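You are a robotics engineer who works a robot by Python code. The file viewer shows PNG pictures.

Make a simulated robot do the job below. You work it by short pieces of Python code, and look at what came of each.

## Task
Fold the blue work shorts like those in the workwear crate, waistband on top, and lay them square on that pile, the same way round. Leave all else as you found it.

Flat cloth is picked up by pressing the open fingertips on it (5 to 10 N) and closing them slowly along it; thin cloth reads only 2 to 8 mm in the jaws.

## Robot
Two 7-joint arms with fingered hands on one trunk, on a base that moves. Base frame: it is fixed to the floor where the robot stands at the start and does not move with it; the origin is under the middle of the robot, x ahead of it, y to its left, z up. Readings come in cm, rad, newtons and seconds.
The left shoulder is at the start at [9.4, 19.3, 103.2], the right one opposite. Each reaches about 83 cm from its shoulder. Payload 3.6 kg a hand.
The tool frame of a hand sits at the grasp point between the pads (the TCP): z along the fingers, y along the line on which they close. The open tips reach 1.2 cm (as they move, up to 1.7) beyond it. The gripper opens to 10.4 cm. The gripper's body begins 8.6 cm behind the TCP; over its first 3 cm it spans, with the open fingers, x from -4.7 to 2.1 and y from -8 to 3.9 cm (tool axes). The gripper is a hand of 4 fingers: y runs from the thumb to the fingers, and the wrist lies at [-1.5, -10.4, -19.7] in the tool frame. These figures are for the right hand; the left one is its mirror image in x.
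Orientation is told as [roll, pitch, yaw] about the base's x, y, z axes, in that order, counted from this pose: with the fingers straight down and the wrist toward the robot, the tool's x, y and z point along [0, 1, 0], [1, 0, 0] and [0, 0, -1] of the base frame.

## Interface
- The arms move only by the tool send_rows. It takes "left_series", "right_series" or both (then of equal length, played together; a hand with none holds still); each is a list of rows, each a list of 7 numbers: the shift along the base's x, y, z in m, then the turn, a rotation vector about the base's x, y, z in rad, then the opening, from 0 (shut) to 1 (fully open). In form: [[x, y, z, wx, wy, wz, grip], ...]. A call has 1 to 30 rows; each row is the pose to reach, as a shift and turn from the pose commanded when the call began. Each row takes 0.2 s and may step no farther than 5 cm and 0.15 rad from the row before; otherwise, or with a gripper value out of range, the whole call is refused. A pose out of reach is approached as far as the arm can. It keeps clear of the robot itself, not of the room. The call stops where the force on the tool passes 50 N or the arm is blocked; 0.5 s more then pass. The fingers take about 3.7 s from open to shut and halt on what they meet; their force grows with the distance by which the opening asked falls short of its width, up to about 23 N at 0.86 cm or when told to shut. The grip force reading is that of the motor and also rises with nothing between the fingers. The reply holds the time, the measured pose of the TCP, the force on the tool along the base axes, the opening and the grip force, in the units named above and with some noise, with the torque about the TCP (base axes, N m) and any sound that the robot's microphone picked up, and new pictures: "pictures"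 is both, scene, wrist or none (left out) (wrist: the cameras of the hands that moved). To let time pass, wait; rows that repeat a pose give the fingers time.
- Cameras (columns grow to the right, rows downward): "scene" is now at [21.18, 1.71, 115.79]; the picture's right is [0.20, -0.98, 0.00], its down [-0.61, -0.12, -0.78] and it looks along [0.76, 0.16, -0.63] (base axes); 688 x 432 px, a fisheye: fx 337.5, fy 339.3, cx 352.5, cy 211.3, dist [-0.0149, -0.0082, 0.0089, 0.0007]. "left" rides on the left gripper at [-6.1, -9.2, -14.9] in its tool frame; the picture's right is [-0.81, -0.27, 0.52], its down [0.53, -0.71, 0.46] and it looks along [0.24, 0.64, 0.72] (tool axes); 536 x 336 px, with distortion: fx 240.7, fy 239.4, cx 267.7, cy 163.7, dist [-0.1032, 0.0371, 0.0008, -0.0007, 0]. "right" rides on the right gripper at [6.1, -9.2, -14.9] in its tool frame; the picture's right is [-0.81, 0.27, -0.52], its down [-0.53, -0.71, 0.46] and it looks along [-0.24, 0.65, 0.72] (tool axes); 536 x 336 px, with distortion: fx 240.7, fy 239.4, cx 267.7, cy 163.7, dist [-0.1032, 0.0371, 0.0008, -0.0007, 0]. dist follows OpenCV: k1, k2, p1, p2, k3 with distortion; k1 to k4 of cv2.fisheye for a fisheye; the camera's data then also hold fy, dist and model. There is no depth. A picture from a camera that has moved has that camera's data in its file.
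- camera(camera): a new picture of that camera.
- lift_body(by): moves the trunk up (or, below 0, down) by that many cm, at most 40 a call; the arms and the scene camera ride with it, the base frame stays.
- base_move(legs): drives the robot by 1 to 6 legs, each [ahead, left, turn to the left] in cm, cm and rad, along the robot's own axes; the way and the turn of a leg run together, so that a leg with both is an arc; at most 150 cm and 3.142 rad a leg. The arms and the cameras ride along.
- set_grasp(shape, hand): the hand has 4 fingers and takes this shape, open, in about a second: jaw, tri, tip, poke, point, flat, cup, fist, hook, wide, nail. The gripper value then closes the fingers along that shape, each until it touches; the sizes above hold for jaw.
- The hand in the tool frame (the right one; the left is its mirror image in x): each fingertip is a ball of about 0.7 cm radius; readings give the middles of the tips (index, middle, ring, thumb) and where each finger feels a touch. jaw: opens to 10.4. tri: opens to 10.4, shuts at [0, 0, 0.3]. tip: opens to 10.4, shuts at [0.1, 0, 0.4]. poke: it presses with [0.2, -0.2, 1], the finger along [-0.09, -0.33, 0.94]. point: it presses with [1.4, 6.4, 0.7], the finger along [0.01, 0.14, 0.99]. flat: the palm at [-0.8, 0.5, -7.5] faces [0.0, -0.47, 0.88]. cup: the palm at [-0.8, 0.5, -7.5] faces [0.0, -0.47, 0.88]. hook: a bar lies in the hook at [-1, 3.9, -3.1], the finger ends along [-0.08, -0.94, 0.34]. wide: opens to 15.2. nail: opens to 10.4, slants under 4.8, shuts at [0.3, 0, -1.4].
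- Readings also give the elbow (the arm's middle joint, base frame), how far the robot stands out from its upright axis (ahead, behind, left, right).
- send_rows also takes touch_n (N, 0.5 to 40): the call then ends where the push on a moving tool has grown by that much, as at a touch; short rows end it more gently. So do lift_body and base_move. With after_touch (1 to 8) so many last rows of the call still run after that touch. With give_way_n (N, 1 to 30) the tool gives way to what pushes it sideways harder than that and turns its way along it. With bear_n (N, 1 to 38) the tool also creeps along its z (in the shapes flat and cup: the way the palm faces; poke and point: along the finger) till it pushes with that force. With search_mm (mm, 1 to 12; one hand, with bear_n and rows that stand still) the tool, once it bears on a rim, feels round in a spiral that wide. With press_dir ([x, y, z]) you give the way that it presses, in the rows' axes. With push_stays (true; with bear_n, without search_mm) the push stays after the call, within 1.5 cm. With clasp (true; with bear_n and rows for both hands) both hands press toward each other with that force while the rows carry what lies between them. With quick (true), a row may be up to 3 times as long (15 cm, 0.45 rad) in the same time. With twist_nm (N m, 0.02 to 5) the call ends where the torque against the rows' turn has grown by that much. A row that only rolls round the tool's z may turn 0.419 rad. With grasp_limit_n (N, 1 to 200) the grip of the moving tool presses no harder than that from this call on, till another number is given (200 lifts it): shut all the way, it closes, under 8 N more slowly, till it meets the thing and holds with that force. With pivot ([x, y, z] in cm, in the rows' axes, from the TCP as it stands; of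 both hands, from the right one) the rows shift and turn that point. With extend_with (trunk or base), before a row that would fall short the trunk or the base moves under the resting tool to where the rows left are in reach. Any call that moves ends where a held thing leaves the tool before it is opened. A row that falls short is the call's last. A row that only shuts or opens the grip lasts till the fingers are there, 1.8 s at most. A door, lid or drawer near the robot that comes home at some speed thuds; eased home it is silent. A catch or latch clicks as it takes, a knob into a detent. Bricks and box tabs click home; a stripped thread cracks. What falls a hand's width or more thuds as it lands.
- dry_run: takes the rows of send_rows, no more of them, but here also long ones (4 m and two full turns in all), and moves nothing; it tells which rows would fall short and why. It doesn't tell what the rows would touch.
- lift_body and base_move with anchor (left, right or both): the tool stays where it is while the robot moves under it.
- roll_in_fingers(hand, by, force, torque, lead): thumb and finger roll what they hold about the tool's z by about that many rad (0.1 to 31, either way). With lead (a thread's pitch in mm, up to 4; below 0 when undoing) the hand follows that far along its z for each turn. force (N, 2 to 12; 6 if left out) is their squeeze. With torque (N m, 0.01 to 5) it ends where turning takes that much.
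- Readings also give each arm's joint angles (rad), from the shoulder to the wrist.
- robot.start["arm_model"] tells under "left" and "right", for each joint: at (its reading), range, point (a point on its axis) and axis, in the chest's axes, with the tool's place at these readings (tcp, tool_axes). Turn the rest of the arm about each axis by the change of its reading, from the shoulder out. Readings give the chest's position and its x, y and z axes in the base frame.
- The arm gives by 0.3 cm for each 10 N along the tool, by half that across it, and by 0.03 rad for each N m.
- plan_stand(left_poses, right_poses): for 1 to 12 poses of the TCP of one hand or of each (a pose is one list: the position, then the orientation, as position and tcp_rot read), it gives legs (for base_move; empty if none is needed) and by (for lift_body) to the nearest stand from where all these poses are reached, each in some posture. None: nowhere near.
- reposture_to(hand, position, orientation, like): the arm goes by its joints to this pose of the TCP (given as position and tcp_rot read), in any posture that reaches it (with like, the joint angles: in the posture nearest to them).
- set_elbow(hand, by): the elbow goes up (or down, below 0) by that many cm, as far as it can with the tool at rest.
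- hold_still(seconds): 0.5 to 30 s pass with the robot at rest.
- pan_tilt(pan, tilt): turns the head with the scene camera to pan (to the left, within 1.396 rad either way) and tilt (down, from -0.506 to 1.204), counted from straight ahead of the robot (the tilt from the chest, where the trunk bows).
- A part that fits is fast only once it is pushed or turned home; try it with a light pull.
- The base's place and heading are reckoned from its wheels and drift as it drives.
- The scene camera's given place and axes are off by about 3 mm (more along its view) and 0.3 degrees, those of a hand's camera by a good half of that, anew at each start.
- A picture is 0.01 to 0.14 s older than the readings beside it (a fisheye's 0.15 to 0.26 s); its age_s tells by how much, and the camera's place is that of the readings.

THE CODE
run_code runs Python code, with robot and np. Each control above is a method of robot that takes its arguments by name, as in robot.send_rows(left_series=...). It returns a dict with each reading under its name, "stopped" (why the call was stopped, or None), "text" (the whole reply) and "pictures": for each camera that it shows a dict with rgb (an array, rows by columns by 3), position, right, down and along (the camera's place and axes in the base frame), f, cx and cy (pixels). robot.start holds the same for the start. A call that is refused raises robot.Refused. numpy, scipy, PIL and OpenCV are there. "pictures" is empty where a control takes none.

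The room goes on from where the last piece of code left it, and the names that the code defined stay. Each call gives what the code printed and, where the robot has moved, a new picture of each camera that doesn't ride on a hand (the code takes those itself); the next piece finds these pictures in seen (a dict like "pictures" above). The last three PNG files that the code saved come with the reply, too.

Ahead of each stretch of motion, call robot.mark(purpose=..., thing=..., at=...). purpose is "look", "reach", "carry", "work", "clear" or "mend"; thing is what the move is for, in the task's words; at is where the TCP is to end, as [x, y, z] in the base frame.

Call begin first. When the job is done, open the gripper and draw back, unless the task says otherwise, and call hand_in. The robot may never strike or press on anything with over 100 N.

Request:
begin()

```text
The code runs in /workdir/runs/start0.
time: 0.0
left_position: [47.7, 22.28, 96.39]
left_tcp_rot: [0.002, 0.002, -0.002]
left_ft_force: [0.0, 0.0, 0.0]
left_torque: [0.0, 0.0, 0.0]
left_width: 10.37
left_finger_force: 0.0
left_shape: jaw
left_fingertips: [[-0.67, 5.82, 0.29], [1.08, 5.9, 0.39], [2.8, 6.0, 0.03], [-0.03, -5.9, 0.17]]
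left_joint angles: [2.061, 1.122, -0.904, 2.255, 1.286, -1.716, 1.0]
left_elbow: [25.1, 46.4, 102.8]
right_position: [52.59, -18.25, 100.63]
right_tcp_rot: [0.0, 0.002, 0.002]
right_ft_force: [0.0, 0.0, 0.0]
right_torque: [0.0, 0.0, 0.0]
right_width: 10.37
right_finger_force: 0.0
right_shape: jaw
right_fingertips: [[0.64, 5.78, 0.32], [-1.11, 5.96, 0.42], [-2.81, 5.93, 0.02], [0.03, -5.91, 0.22]]
right_joint angles: [2.335, 0.922, -1.136, 2.016, -1.838, 1.709, -2.133]
right_elbow: [30.0, -42.5, 107.2]
trunk travel left (down, up): [-26.0, 27.7]
robot x, y, heading: [-0.34, 0.12, -0.004]
stands out: [60.0, 29.0, 54.0, 50.0]
chest position: [7.79, -0.0, 104.38]
chest axes: [[0.8063, 0.0, -0.5915], [0.0, 1.0, 0.0], [0.5915, 0.0, 0.8063]]
head pan, tilt: [0.201, 0.675]
at 0 s; pictures: scene
```

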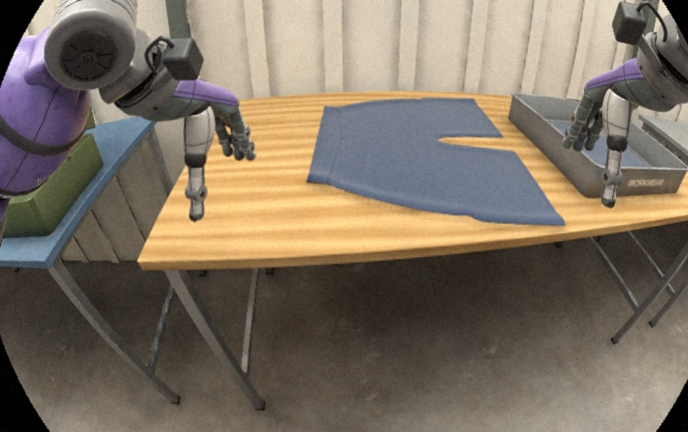

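```python
from PIL import Image
import cv2
print(robot.start.keys())
print(robot.start['arm_model'])
def save(p,name,s=2):
    im=Image.fromarray(p['rgb']); im=im.resize((im.width*s,im.height*s),Image.LANCZOS); im.save(name)
P={}
for c in ['scene','left','right']:
    r=robot.camera(camera=c); p=r['pictures'][c]; P[c]=p
    print({k:v for k,v in p.items() if k!='rgb'})
    save(p,c+'.png')
```

```text
dict_keys(['stopped', 'text', 'time', 'left_position', 'left_tcp_rot', 'left_ft_force', 'left_torque', 'left_width', 'left_finger_force', 'left_shape', 'left_fingertips', 'left_joint angles', 'left_elbow', 'right_position', 'right_tcp_rot', 'right_ft_force', 'right_torque', 'right_width', 'right_finger_force', 'right_shape', 'right_fingertips', 'right_joint angles', 'right_elbow', 'trunk travel left (down, up)', 'robot x, y, heading', 'stands out', 'chest position', 'chest axes', 'head pan, tilt', 'pictures', 'arm_model'])
{'left': {'at': [2.06193, 1.12225, -0.90373, 2.25549, 1.28613, -1.71583, 1.00025], 'range': [[-1.15192, 2.96706], [-0.40143, 2.56563], [-2.56563, 2.56563], [0.03491, 2.51327], [-2.86234, 2.86234], [-2.00713, 2.00713], [-3.00197, 3.00197]], 'point': [[2.0, 12.46, 0.0], [2.0, 19.26, 0.0], [5.58, 27.69, 1.91], [14.9, 46.38, 8.95], [16.52, 40.1, 16.12], [16.83, 23.77, 26.93], [22.09, 23.77, 25.33]], 'axis': [[0.0, -1.0, 0.0], [-0.4716, 0.0, 0.8818], [-0.3824, -0.9011, -0.2046], [0.8621, -0.2683, -0.4298], [-0.0157, 0.8338, -0.5519], [-0.2439, -0.5385, -0.8066], [-0.9572, 0.0002, 0.2894]], 'slides': [False, False, False, False, False, False, False], 'tcp': [36.9, 22.28, 17.17], 'tool_axes': [[0.0007, 1.0, 0.0017], [0.8072, -0.0016, 0.5903], [0.5903, 0.0009, -0.8072]]}, 'right': {'at': [2.33508, 0.92118, -1.13534, 2.0162, -1.83818, 1.70955, -2.13349], 'range':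 [[-1.15192, 2.96706], [-0.40143, 2.56563], [-2.56563, 2.56563], [0.03491, 2.51327], [-2.86234, 2.86234], [-2.00713, 2.00713], [-3.00197, 3.00197]], 'point': [[2.0, -12.46, 0.0], [2.0, -19.26, 0.0], [6.09, -26.71, 3.92], [16.29, -42.51, 15.4], [17.9, -36.19, 22.54], [18.27, -19.78, 33.22], [23.54, -19.77, 31.63]], 'axis': [[0.0, -1.0, 0.0], [0.692, 0.0, -0.7219], [0.4366, -0.7963, 0.4186], [-0.8699, -0.2552, 0.422], [0.0188, 0.838, 0.5454], [-0.2455, 0.5327, -0.8099], [0.9573, 0.0016, -0.2891]], 'slides': [False, False, False, False, False, False, False], 'tcp': [38.34, -18.25, 23.47], 'tool_axes': [[-0.0019, 1.0, -0.0005], [0.807, 0.0018, 0.5905], [0.5905, 0.0007, -0.807]]}}
{'position': array([ 21.18,   1.71, 115.79]), 'right': array([ 0.1992, -0.98  ,  0.    ]), 'down': array([-0.613 , -0.1246, -0.7802]), 'along': array([ 0.7646,  0.1554, -0.6255]), 'f': 337.5, 'cx': 352.5, 'cy': 211.3, 'fy': 339.3, 'dist': array([-0.0149, -0.0082,  0.0089,  0.0007]), 'model': 'fisheye', 'age_s': 0.242}
{'position': array([ 38.59,  16.11, 111.38]), 'right': array([-0.2781, -0.8093, -0.5175]), 'down': array([-0.7137,  0.5347, -0.4525]), 'along': array([ 0.6429,  0.2435, -0.7262]), 'f': 240.7, 'cx': 267.7, 'cy': 163.7, 'fy': 239.4, 'dist': array([-0.1032,  0.0371,  0.0008, -0.0007,  0.    ]), 'model': 'radial', 'age_s': 0.052}
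{'position': array([ 43.41, -12.17, 115.46]), 'right': array([ 0.2779, -0.8105,  0.5158]), 'down': array([-0.7138, -0.5335, -0.4538]), 'along': array([ 0.6429, -0.2421, -0.7266]), 'f': 240.7, 'cx': 267.7, 'cy': 163.7, 'fy': 239.4, 'dist': array([-0.1032,  0.0371,  0.0008, -0.0007,  0.    ]), 'model': 'radial', 'age_s': 0.027}
at 0 s; pictures: scene.png, left.png, right.png
```

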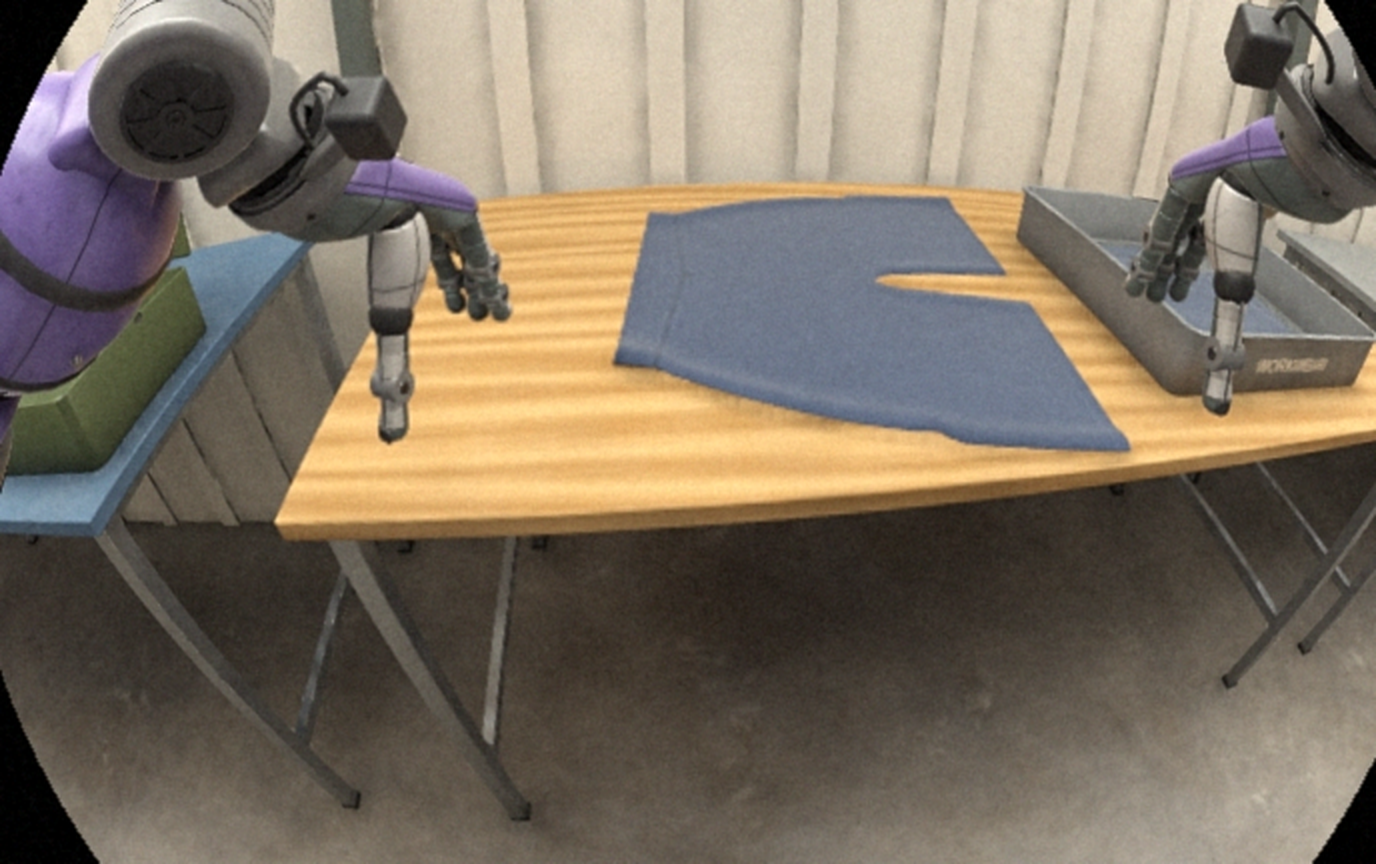

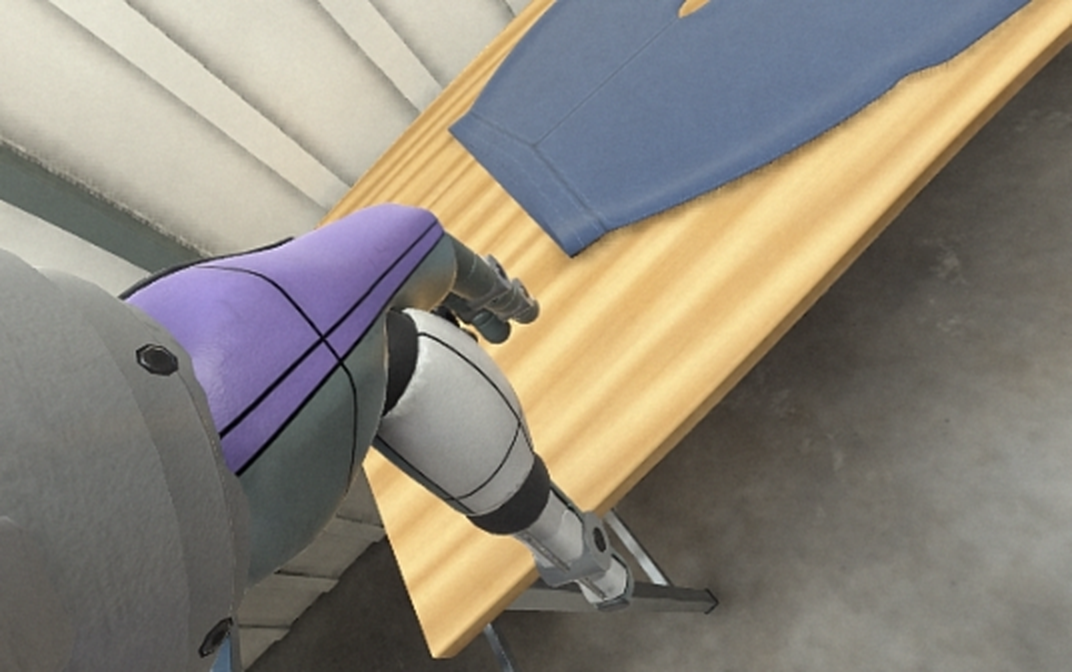

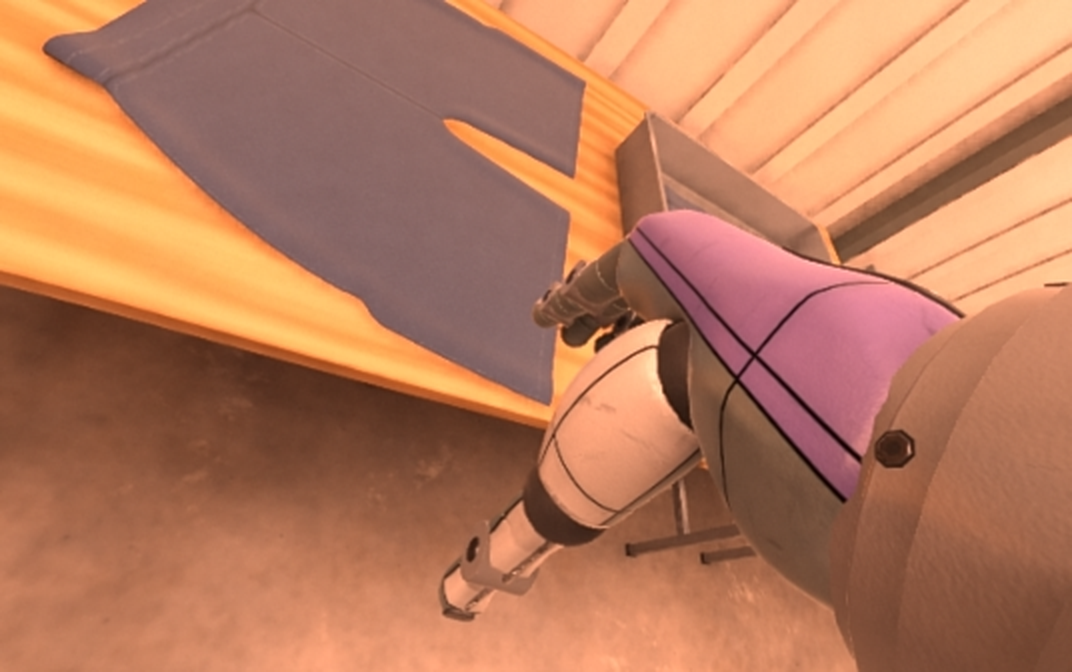

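```python
def ray(p,uv):
    uv=np.array(uv,float).reshape(-1,1,2)
    K=np.array([[p['f'],0,p['cx']],[0,p['fy'],p['cy']],[0,0,1]])
    if p['model']=='fisheye':
        xd=(uv[:,0,0]-p['cx'])/p['f']; yd=(uv[:,0,1]-p['cy'])/p['fy']
        td=np.hypot(xd,yd); t=td.copy(); k=p['dist']
        for _ in range(20):
            t=td/(1+k[0]*t**2+k[1]*t**4+k[2]*t**6+k[3]*t**8)
        s=np.sin(t)/np.maximum(td,1e-9)
        d=np.stack([xd*s,yd*s,np.cos(t)],1)
    else:
        n=cv2.undistortPointsIter(uv,K,p['dist'],None,None,(3,100,1e-9))[:,0]
        d=np.c_[n,np.ones(len(n))]
    R=np.stack([p['right'],p['down'],p['along']],1)
    d=d@R.T
    return d/np.linalg.norm(d,axis=1,keepdims=True)
def proj(p,X):
    X=np.array(X,float).reshape(-1,3)-p['position']
    R=np.stack([p['right'],p['down'],p['along']],1)
    c=X@R; k=p['dist']
    if p['model']=='fisheye':
        r=np.hypot(c[:,0],c[:,1]); t=np.arctan2(r,c[:,2])
        td=t*(1+k[0]*t**2+k[1]*t**4+k[2]*t**6+k[3]*t**8)
        x=c[:,0]/np.maximum(r,1e-9)*td; y=c[:,1]/np.maximum(r,1e-9)*td
    else:
        z=np.maximum(c[:,2],1e-3)
        a=c[:,0]/z; b=c[:,1]/z; r2=a*a+b*b
        f=1+k[0]*r2+k[1]*r2**2+k[4]*r2**3
        x=a*f+2*k[2]*a*b+k[3]*(r2+2*a*a); y=b*f+k[2]*(r2+2*b*b)+2*k[3]*a*b
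    return np.stack([x*p['f']+p['cx'],y*p['fy']+p['cy']],1)
def onz(p,uv,z):
    d=ray(p,uv); t=(z-p['position'][2])/d[:,2]
    return p['position']+d*t[:,None]
def tri(*obs):
    A=np.zeros((3,3)); b=np.zeros(3)
    for p,uv in obs:
        d=ray(p,uv)[0]; M=np.eye(3)-np.outer(d,d); A+=M; b+=M@p['position']
    X=np.linalg.solve(A,b)
    return X,[np.round(proj(p,X)[0]-np.array(uv),1) for p,uv in obs]
h=lambda u,v,s=2:((u+.5)/s-.5,(v+.5)/s-.5)
np.set_printoptions(precision=2,suppress=True,linewidth=160)
S,L,R_=P['scene'],P['left'],P['right']
print('waist near',tri((S,h(614,364)),(L,h(573,258)),(R_,h(44,49))))
print('waist far',tri((S,h(650,213)),(L,h(449,129))))
print('crotch',tri((S,h(876,280)),(L,h(680,16)),(R_,h(444,122))))
print('hem near outer',tri((S,h(1130,450)),(R_,h(550,404))))
print('hem near inner',tri((S,h(1030,304)),(R_,h(570,211))))
print('hem far inner',tri((S,h(1005,274)),(R_,h(574,178))))
print('hem far outer',tri((S,h(947,198)),(R_,h(585,83))))
print('table corner',tri((S,h(276,522)),(L,h(433,657))))
print('crate far left top',tri((S,h(1024,187)),(R_,h(650,113))))
def top(p,z,x0,x1,y0,y1,s=10,name=None,grid=10):
    xs=np.arange(x1,x0,-1/s); ys=np.arange(y1,y0,-1/s)
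    X,Y=np.meshgrid(xs,ys,indexing='ij')
    uv=proj(p,np.stack([X.ravel(),Y.ravel(),np.full(X.size,z)],1)).astype(np.float32)
    im=cv2.remap(p['rgb'],uv[:,0].reshape(X.shape),uv[:,1].reshape(X.shape),cv2.INTER_CUBIC)
    im=np.ascontiguousarray(im)
    if grid:
        ov=im.copy()
        for x in np.arange(np.ceil(x0/grid)*grid,x1,grid):
            v=int(round((x1-x)*s)); cv2.line(ov,(0,v),(im.shape[1],v),(255,255,255),1); cv2.putText(im,str(int(x)),(2,v-2),0,.45,(255,0,0),1);cv2.putText(ov,str(int(x)),(2,v-2),0,.45,(255,0,0),1)
        for y in np.arange(np.ceil(y0/grid)*grid,y1,grid):
            u=int(round((y1-y)*s)); cv2.line(ov,(u,0),(u,im.shape[0]),(255,255,255),1); cv2.putText(im,str(int(y)),(u+2,12),0,.45,(255,0,0),1);cv2.putText(ov,str(int(y)),(u+2,12),0,.45,(255,0,0),1)
        im=cv2.addWeighted(im,.7,ov,.3,0)
    if name: Image.fromarray(im).save(name)
    return im
def crop(p,u0,v0,u1,v1,s,name):
    im=Image.fromarray(p['rgb'][v0:v1,u0:u1]); im.resize((im.width*s,im.height*s),Image.BICUBIC).save(name)
crop(S,490,70,688,220,6,'crate.png')
```

```text
waist near (array([69.44, 20.31, 81.84]), [array([-1.4, -0.3]), array([ 0.2, -1.2]), array([0.7, 1.6])])
waist far (array([108.67,  27.66,  80.8 ]), [array([-0.3,  0.8]), array([-0.3, -0.8])])
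crotch (array([93.33, -3.84, 81.04]), [array([-0.6,  1. ]), array([ 0.5, -0.5]), array([ 0.5, -0.9])])
hem near outer (array([ 66.23, -27.23,  82.07]), [array([-0.6, -0.3]), array([0.4, 0.6])])
hem near inner (array([ 90.51, -21.89,  82.74]), [array([-0.8, -1. ]), array([0.3, 1.2])])
hem far inner (array([ 97.95, -20.53,  82.41]), [array([0.3, 0.3]), array([-0. , -0.5])])
hem far outer (array([121.02, -15.52,  83.5 ]), [array([0.3, 0.5]), array([ 0.1, -0.6])])
table corner (array([45.06, 42.89, 80.11]), [array([-1.1, -0.3]), array([ 1.1, -1. ])])
crate far left top (array([111.76, -24.7 ,  89.94]), [array([0.5, 0.8]), array([ 0.1, -1. ])])
at 0 s; pictures: crate.png
```

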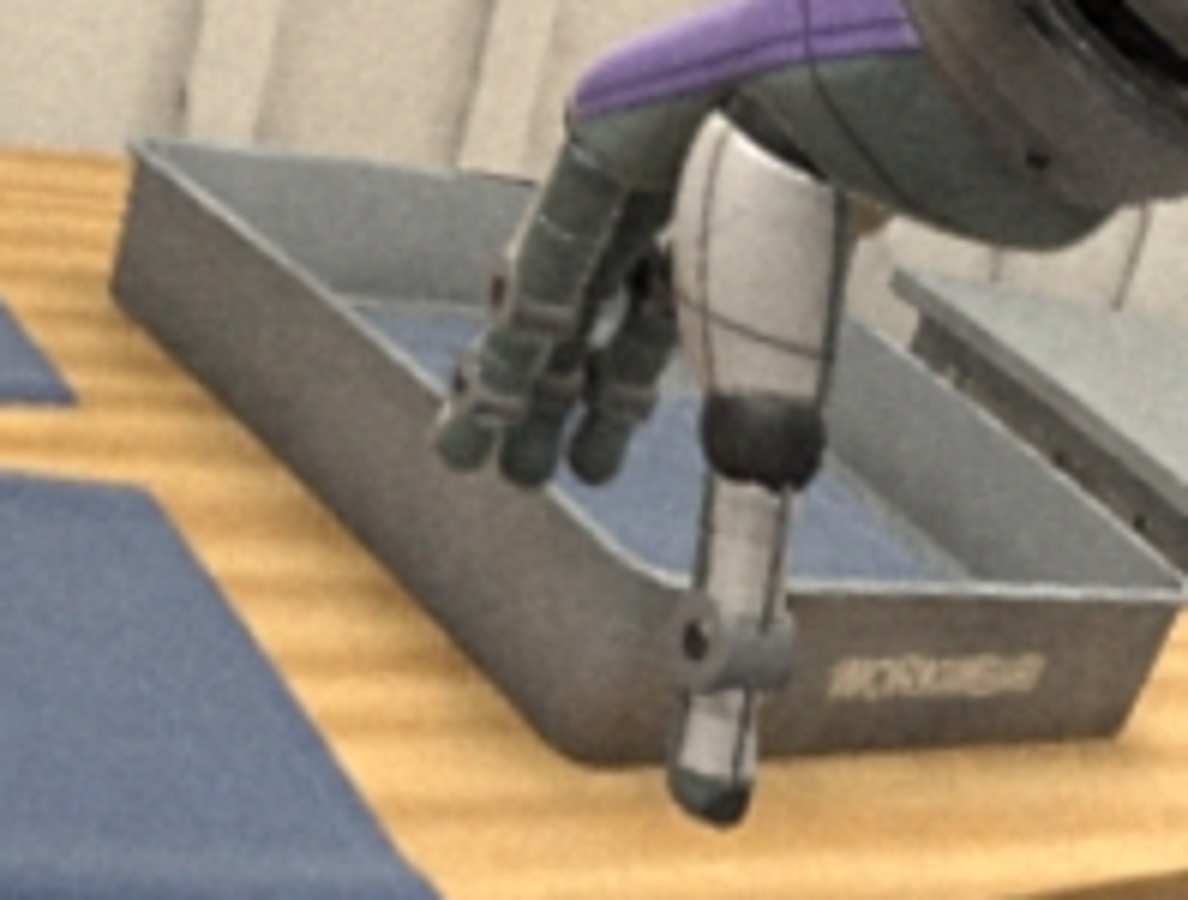

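```python
top(S,81,30,145,-90,60,8,'top.png')
print(robot.start['text'])
```

```text
time: 0.0
left_position: [47.7, 22.28, 96.39]
left_tcp_rot: [0.002, 0.002, -0.002]
left_ft_force: [0.0, 0.0, 0.0]
left_torque: [0.0, 0.0, 0.0]
left_width: 10.37
left_finger_force: 0.0
left_shape: jaw
left_fingertips: [[-0.67, 5.82, 0.29], [1.08, 5.9, 0.39], [2.8, 6.0, 0.03], [-0.03, -5.9, 0.17]]
left_joint angles: [2.061, 1.122, -0.904, 2.255, 1.286, -1.716, 1.0]
left_elbow: [25.1, 46.4, 102.8]
right_position: [52.59, -18.25, 100.63]
right_tcp_rot: [0.0, 0.002, 0.002]
right_ft_force: [0.0, 0.0, 0.0]
right_torque: [0.0, 0.0, 0.0]
right_width: 10.37
right_finger_force: 0.0
right_shape: jaw
right_fingertips: [[0.64, 5.78, 0.32], [-1.11, 5.96, 0.42], [-2.81, 5.93, 0.02], [0.03, -5.91, 0.22]]
right_joint angles: [2.335, 0.922, -1.136, 2.016, -1.838, 1.709, -2.133]
right_elbow: [30.0, -42.5, 107.2]
trunk travel left (down, up): [-26.0, 27.7]
robot x, y, heading: [-0.34, 0.12, -0.004]
stands out: [60.0, 29.0, 54.0, 50.0]
chest position: [7.79, -0.0, 104.38]
chest axes: [[0.8063, 0.0, -0.5915], [0.0, 1.0, 0.0], [0.5915, 0.0, 0.8063]]
head pan, tilt: [0.201, 0.675]
at 0 s; pictures: top.png
```

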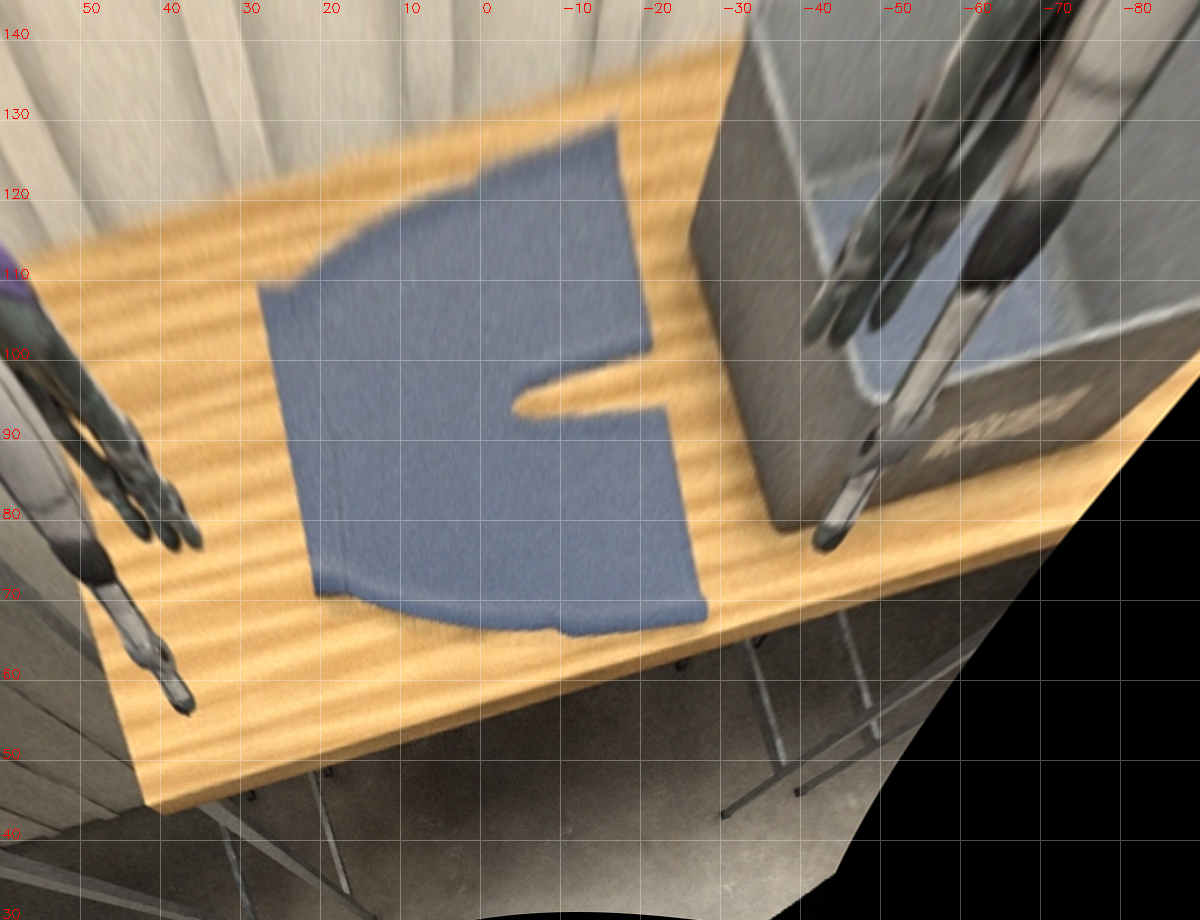

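```python
for pitch in [0,-0.3,0.3,-0.6]:
    try:
        r=robot.plan_stand(left_poses=[[106,24,81.5,0,pitch,0.18],[73,18,83,0,0,0.18]],right_poses=[[126,-14,81.5,0,pitch,0.18],[71,-24,83,0,0,0.18]])
        print(pitch,r['text'] if r else r)
    except Exception as e: print(pitch,e)
```

```text
0 legs: [[52.5, 0.0, 0.0], [0.0, 0.0, 0.524]]
by: 20.0
-0.3 legs: [[52.5, 0.0, 0.0], [0.0, 0.0, 0.524]]
by: 20.0
0.3 legs: None
by: None
-0.6 legs: [[45.0, 7.5, 0.0], [0.0, 0.0, 0.524]]
by: 10.0
at 0 s; pictures: scene
```

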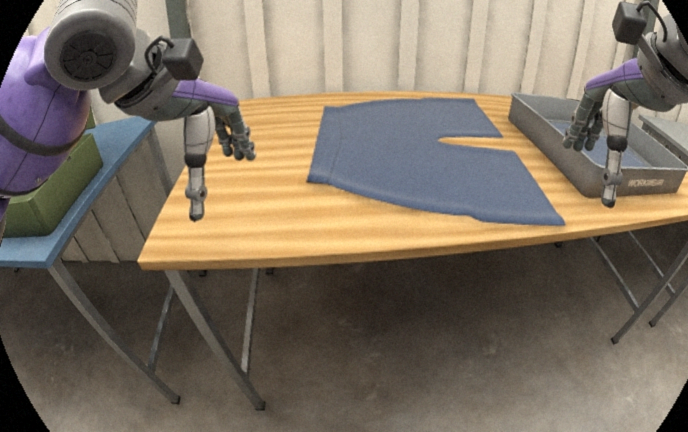

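```python
robot.mark(purpose="look",thing="room between the robot and the table",at=[52.6,-18.2,100.6])
r=robot.pan_tilt(pan=0.0,tilt=1.2)
D=r['pictures']['scene']; print({k:v for k,v in D.items() if k!='rgb'})
save(D,'down.png')
```

```text
{'position': array([ 18.36,  -0.01, 111.99]), 'right': array([-0., -1.,  0.]), 'down': array([-0.93,  0.  , -0.36]), 'along': array([ 0.36, -0.  , -0.93]), 'f': 337.5, 'cx': 352.5, 'cy': 211.3, 'fy': 339.3, 'dist': array([-0.01, -0.01,  0.01,  0.  ]), 'model': 'fisheye', 'age_s': 0.257}
at 1 s; pictures: scene, down.png
```

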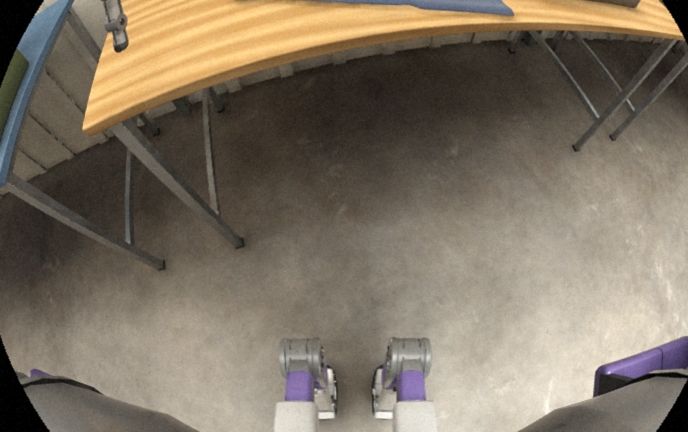

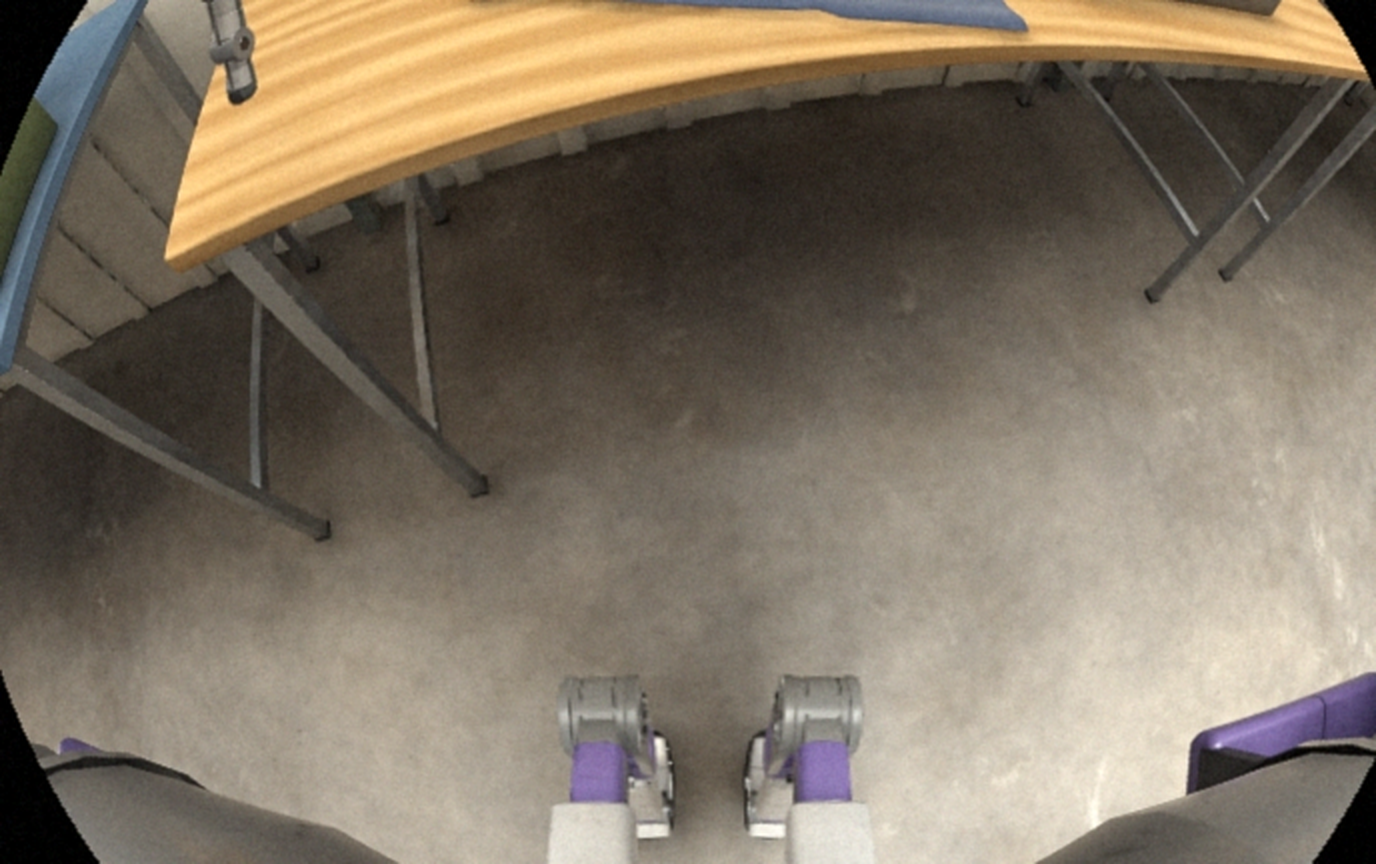

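```python
print('edge',onz(D,[h(166,258),h(500,128),h(800,63),h(1100,44),h(1360,68)],80.5))
print('feet',onz(D,[h(478,492),h(1152,300),h(1228,278),h(322,538)],0))
robot.mark(purpose="reach",thing="blue work shorts",at=[96,-25,100.6])
r=robot.base_move(legs=[[40,-22,0.2]])
print(r['text'])
S1=r['pictures']['scene']
robot.mark(purpose="look",thing="pile in the workwear crate",at=list(r['right_position']))
r=robot.pan_tilt(pan=-0.6,tilt=0.75)
S2=r['pictures']['scene']; save(S2,'s2.png')
R2=robot.camera(camera='right')['pictures']['right']; save(R2,'r2.png')
L2=robot.camera(camera='left')['pictures']['left']; save(L2,'l2.png')
```

```text
edge [[ 44.31  41.73  80.5 ]
 [ 52.23  14.04  80.5 ]
 [ 58.67  -6.96  80.5 ]
 [ 68.   -36.58  80.5 ]
 [ 87.02 -97.72  80.5 ]]
feet [[  48.84   40.62    0.  ]
 [  92.65 -104.97    0.  ]
 [ 102.39 -137.2     0.  ]
 [  38.78   72.66    0.  ]]
time: 4.4
left_position: [83.79, 13.84, 96.38]
left_tcp_rot: [0.002, 0.002, 0.206]
left_ft_force: [0.4, -0.1, 0.0]
left_torque: [0.01, 0.05, 0.01]
left_width: 10.37
left_finger_force: 0.1
left_shape: jaw
left_fingertips: [[-0.67, 5.82, 0.29], [1.08, 5.9, 0.39], [2.8, 6.0, 0.03], [-0.03, -5.9, 0.17]]
left_joint angles: [2.061, 1.122, -0.904, 2.255, 1.286, -1.716, 1.0]
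left_elbow: [56.7, 32.8, 102.8]
right_position: [96.9, -24.81, 100.6]
right_tcp_rot: [0.0, 0.002, 0.209]
right_ft_force: [-0.2, -0.1, 0.0]
right_torque: [0.01, -0.03, 0.0]
right_width: 10.37
right_finger_force: 0.1
right_shape: jaw
right_fingertips: [[0.64, 5.78, 0.32], [-1.11, 5.96, 0.42], [-2.81, 5.93, 0.02], [0.03, -5.91, 0.22]]
right_joint angles: [2.335, 0.922, -1.136, 2.016, -1.838, 1.709, -2.133]
right_elbow: [79.8, -53.2, 107.2]
trunk travel left (down, up): [-26.0, 27.7]
robot x, y, heading: [41.63, -17.58, 0.21]
stands out: [60.0, 29.0, 54.0, 50.0]
chest position: [49.31, -16.15, 104.38]
chest axes: [[0.7889, 0.1656, -0.5918], [-0.2054, 0.9787, 0.0001], [0.5792, 0.1214, 0.8061]]
head pan, tilt: [-0.002, 1.199]
at 6 s; pictures: scene, s2.png, r2.png, l2.png
```

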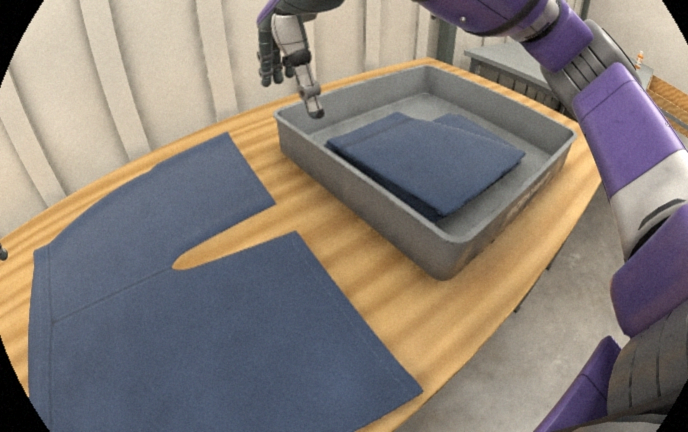

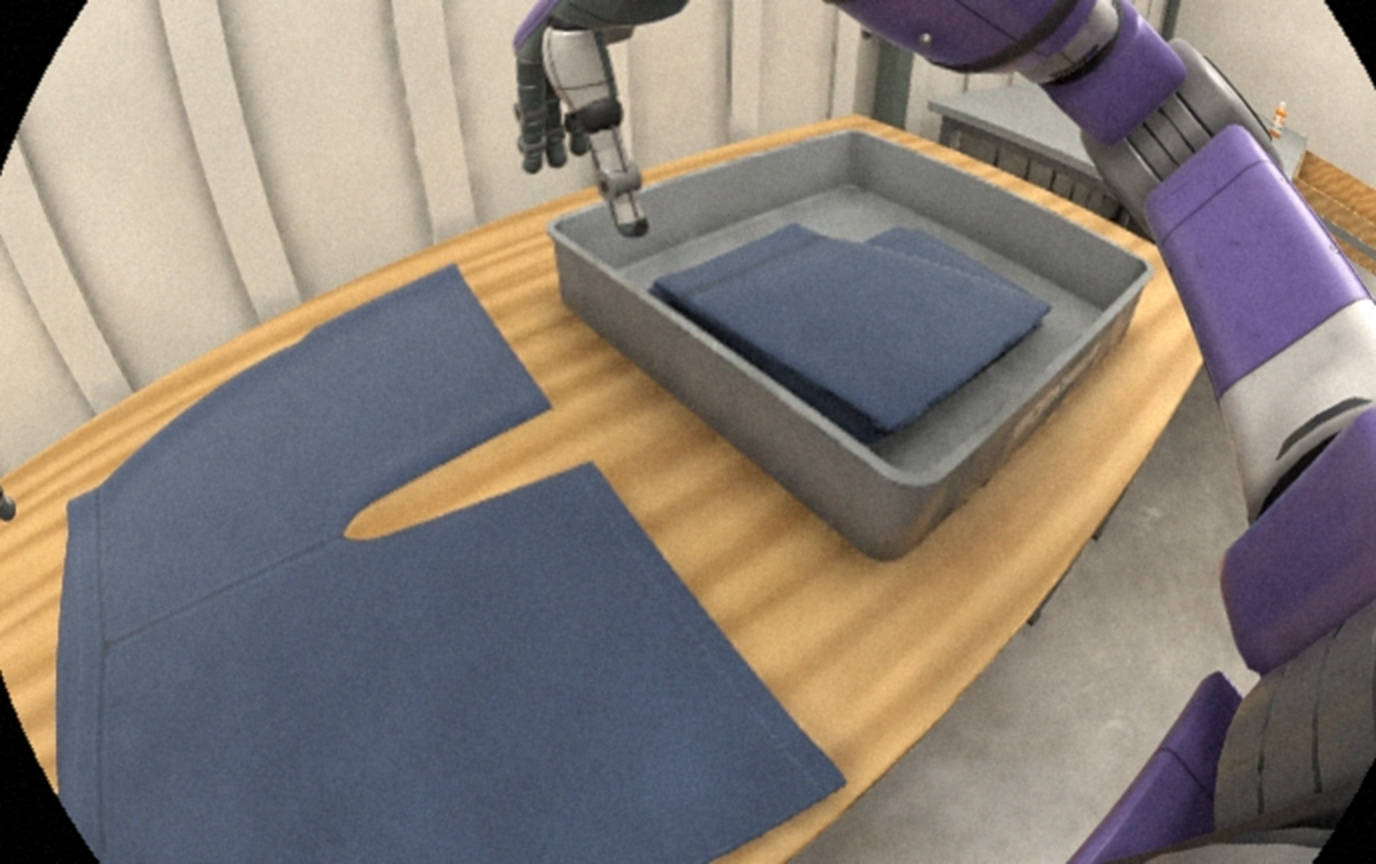

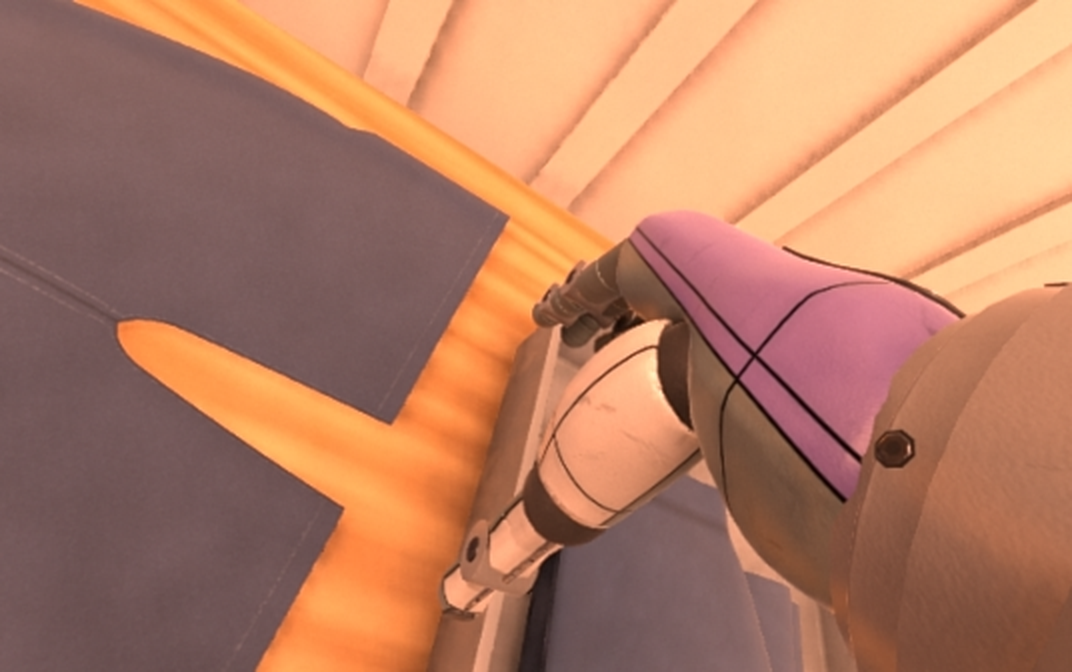

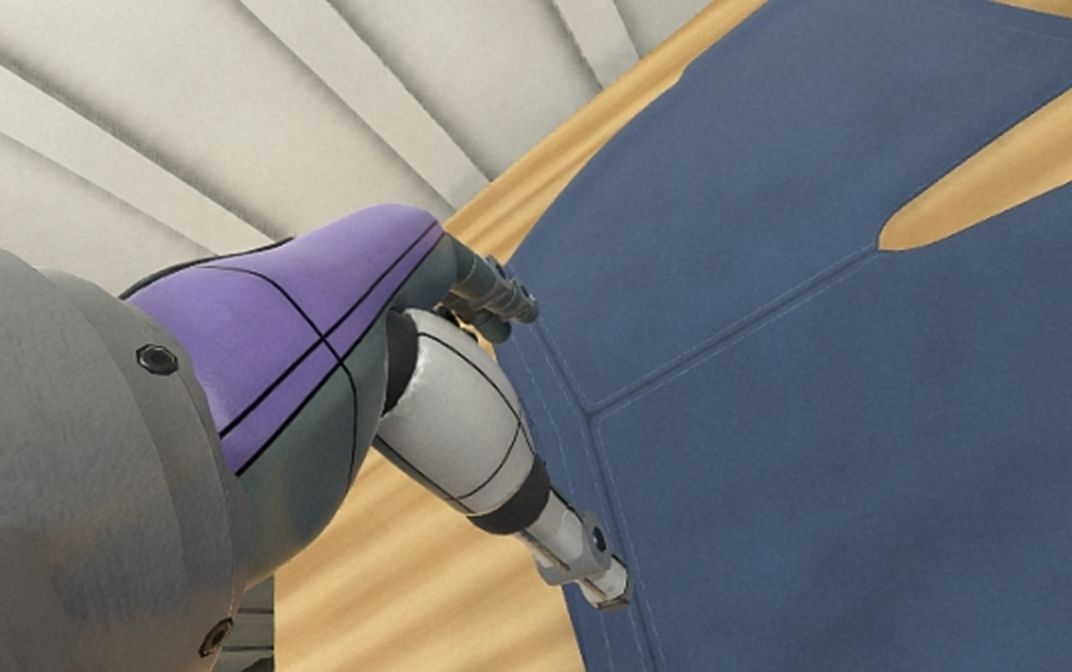

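```python
def avg(cam,n=6):
    ps=[robot.camera(camera=cam)['pictures'][cam] for _ in range(n)]
    p=dict(ps[-1]); p['rgb']=np.mean([q['rgb'].astype(float) for q in ps],0).round().astype(np.uint8); return p
S2=avg('scene'); R2=avg('right',3); L2=avg('left',3)
print('crotch',tri((S2,h(344,535)),(L2,h(878,243)),(R2,h(117,326))))
print('hem near inner',tri((S2,h(592,462)),(R2,h(343,509))))
print('hem far inner',tri((S2,h(552,408)),(R2,h(390,423))))
print('hem far outer',tri((S2,h(457,264)),(R2,h(510,217))))
print('T',tri((S2,h(106,644)),(L2,h(590,416))))
crop(S2,260,50,600,290,4,'crate.png')
q=dict(S2); q['rgb']=np.clip(S2['rgb'].astype(float)*1.8,0,255).astype(np.uint8)
top(q,85,70,135,-85,-20,16,'top.png',grid=5)
top(S2,81,50,145,-100,40,9,'top2.png')
```

```text
crotch (array([95.02, -4.21, 80.83]), [array([-3. ,  0.2]), array([3.4, 1.8]), array([ 4. , -0.8])])
hem near inner (array([ 94.93, -23.03,  81.03]), [array([-2.7,  0.6]), array([2. , 2.2])])
hem far inner (array([101.6 , -21.62,  81.12]), [array([-2.7,  0.4]), array([1.9, 2.1])])
hem far outer (array([126.84, -16.63,  82.37]), [array([-2.5, -0.2]), array([1.2, 2.2])])
T (array([91.43, 18.36, 79.91]), [array([-0.3,  0.9]), array([ 0.2, -1. ])])
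at 6 s; pictures: crate.png, top.png, top2.png
```

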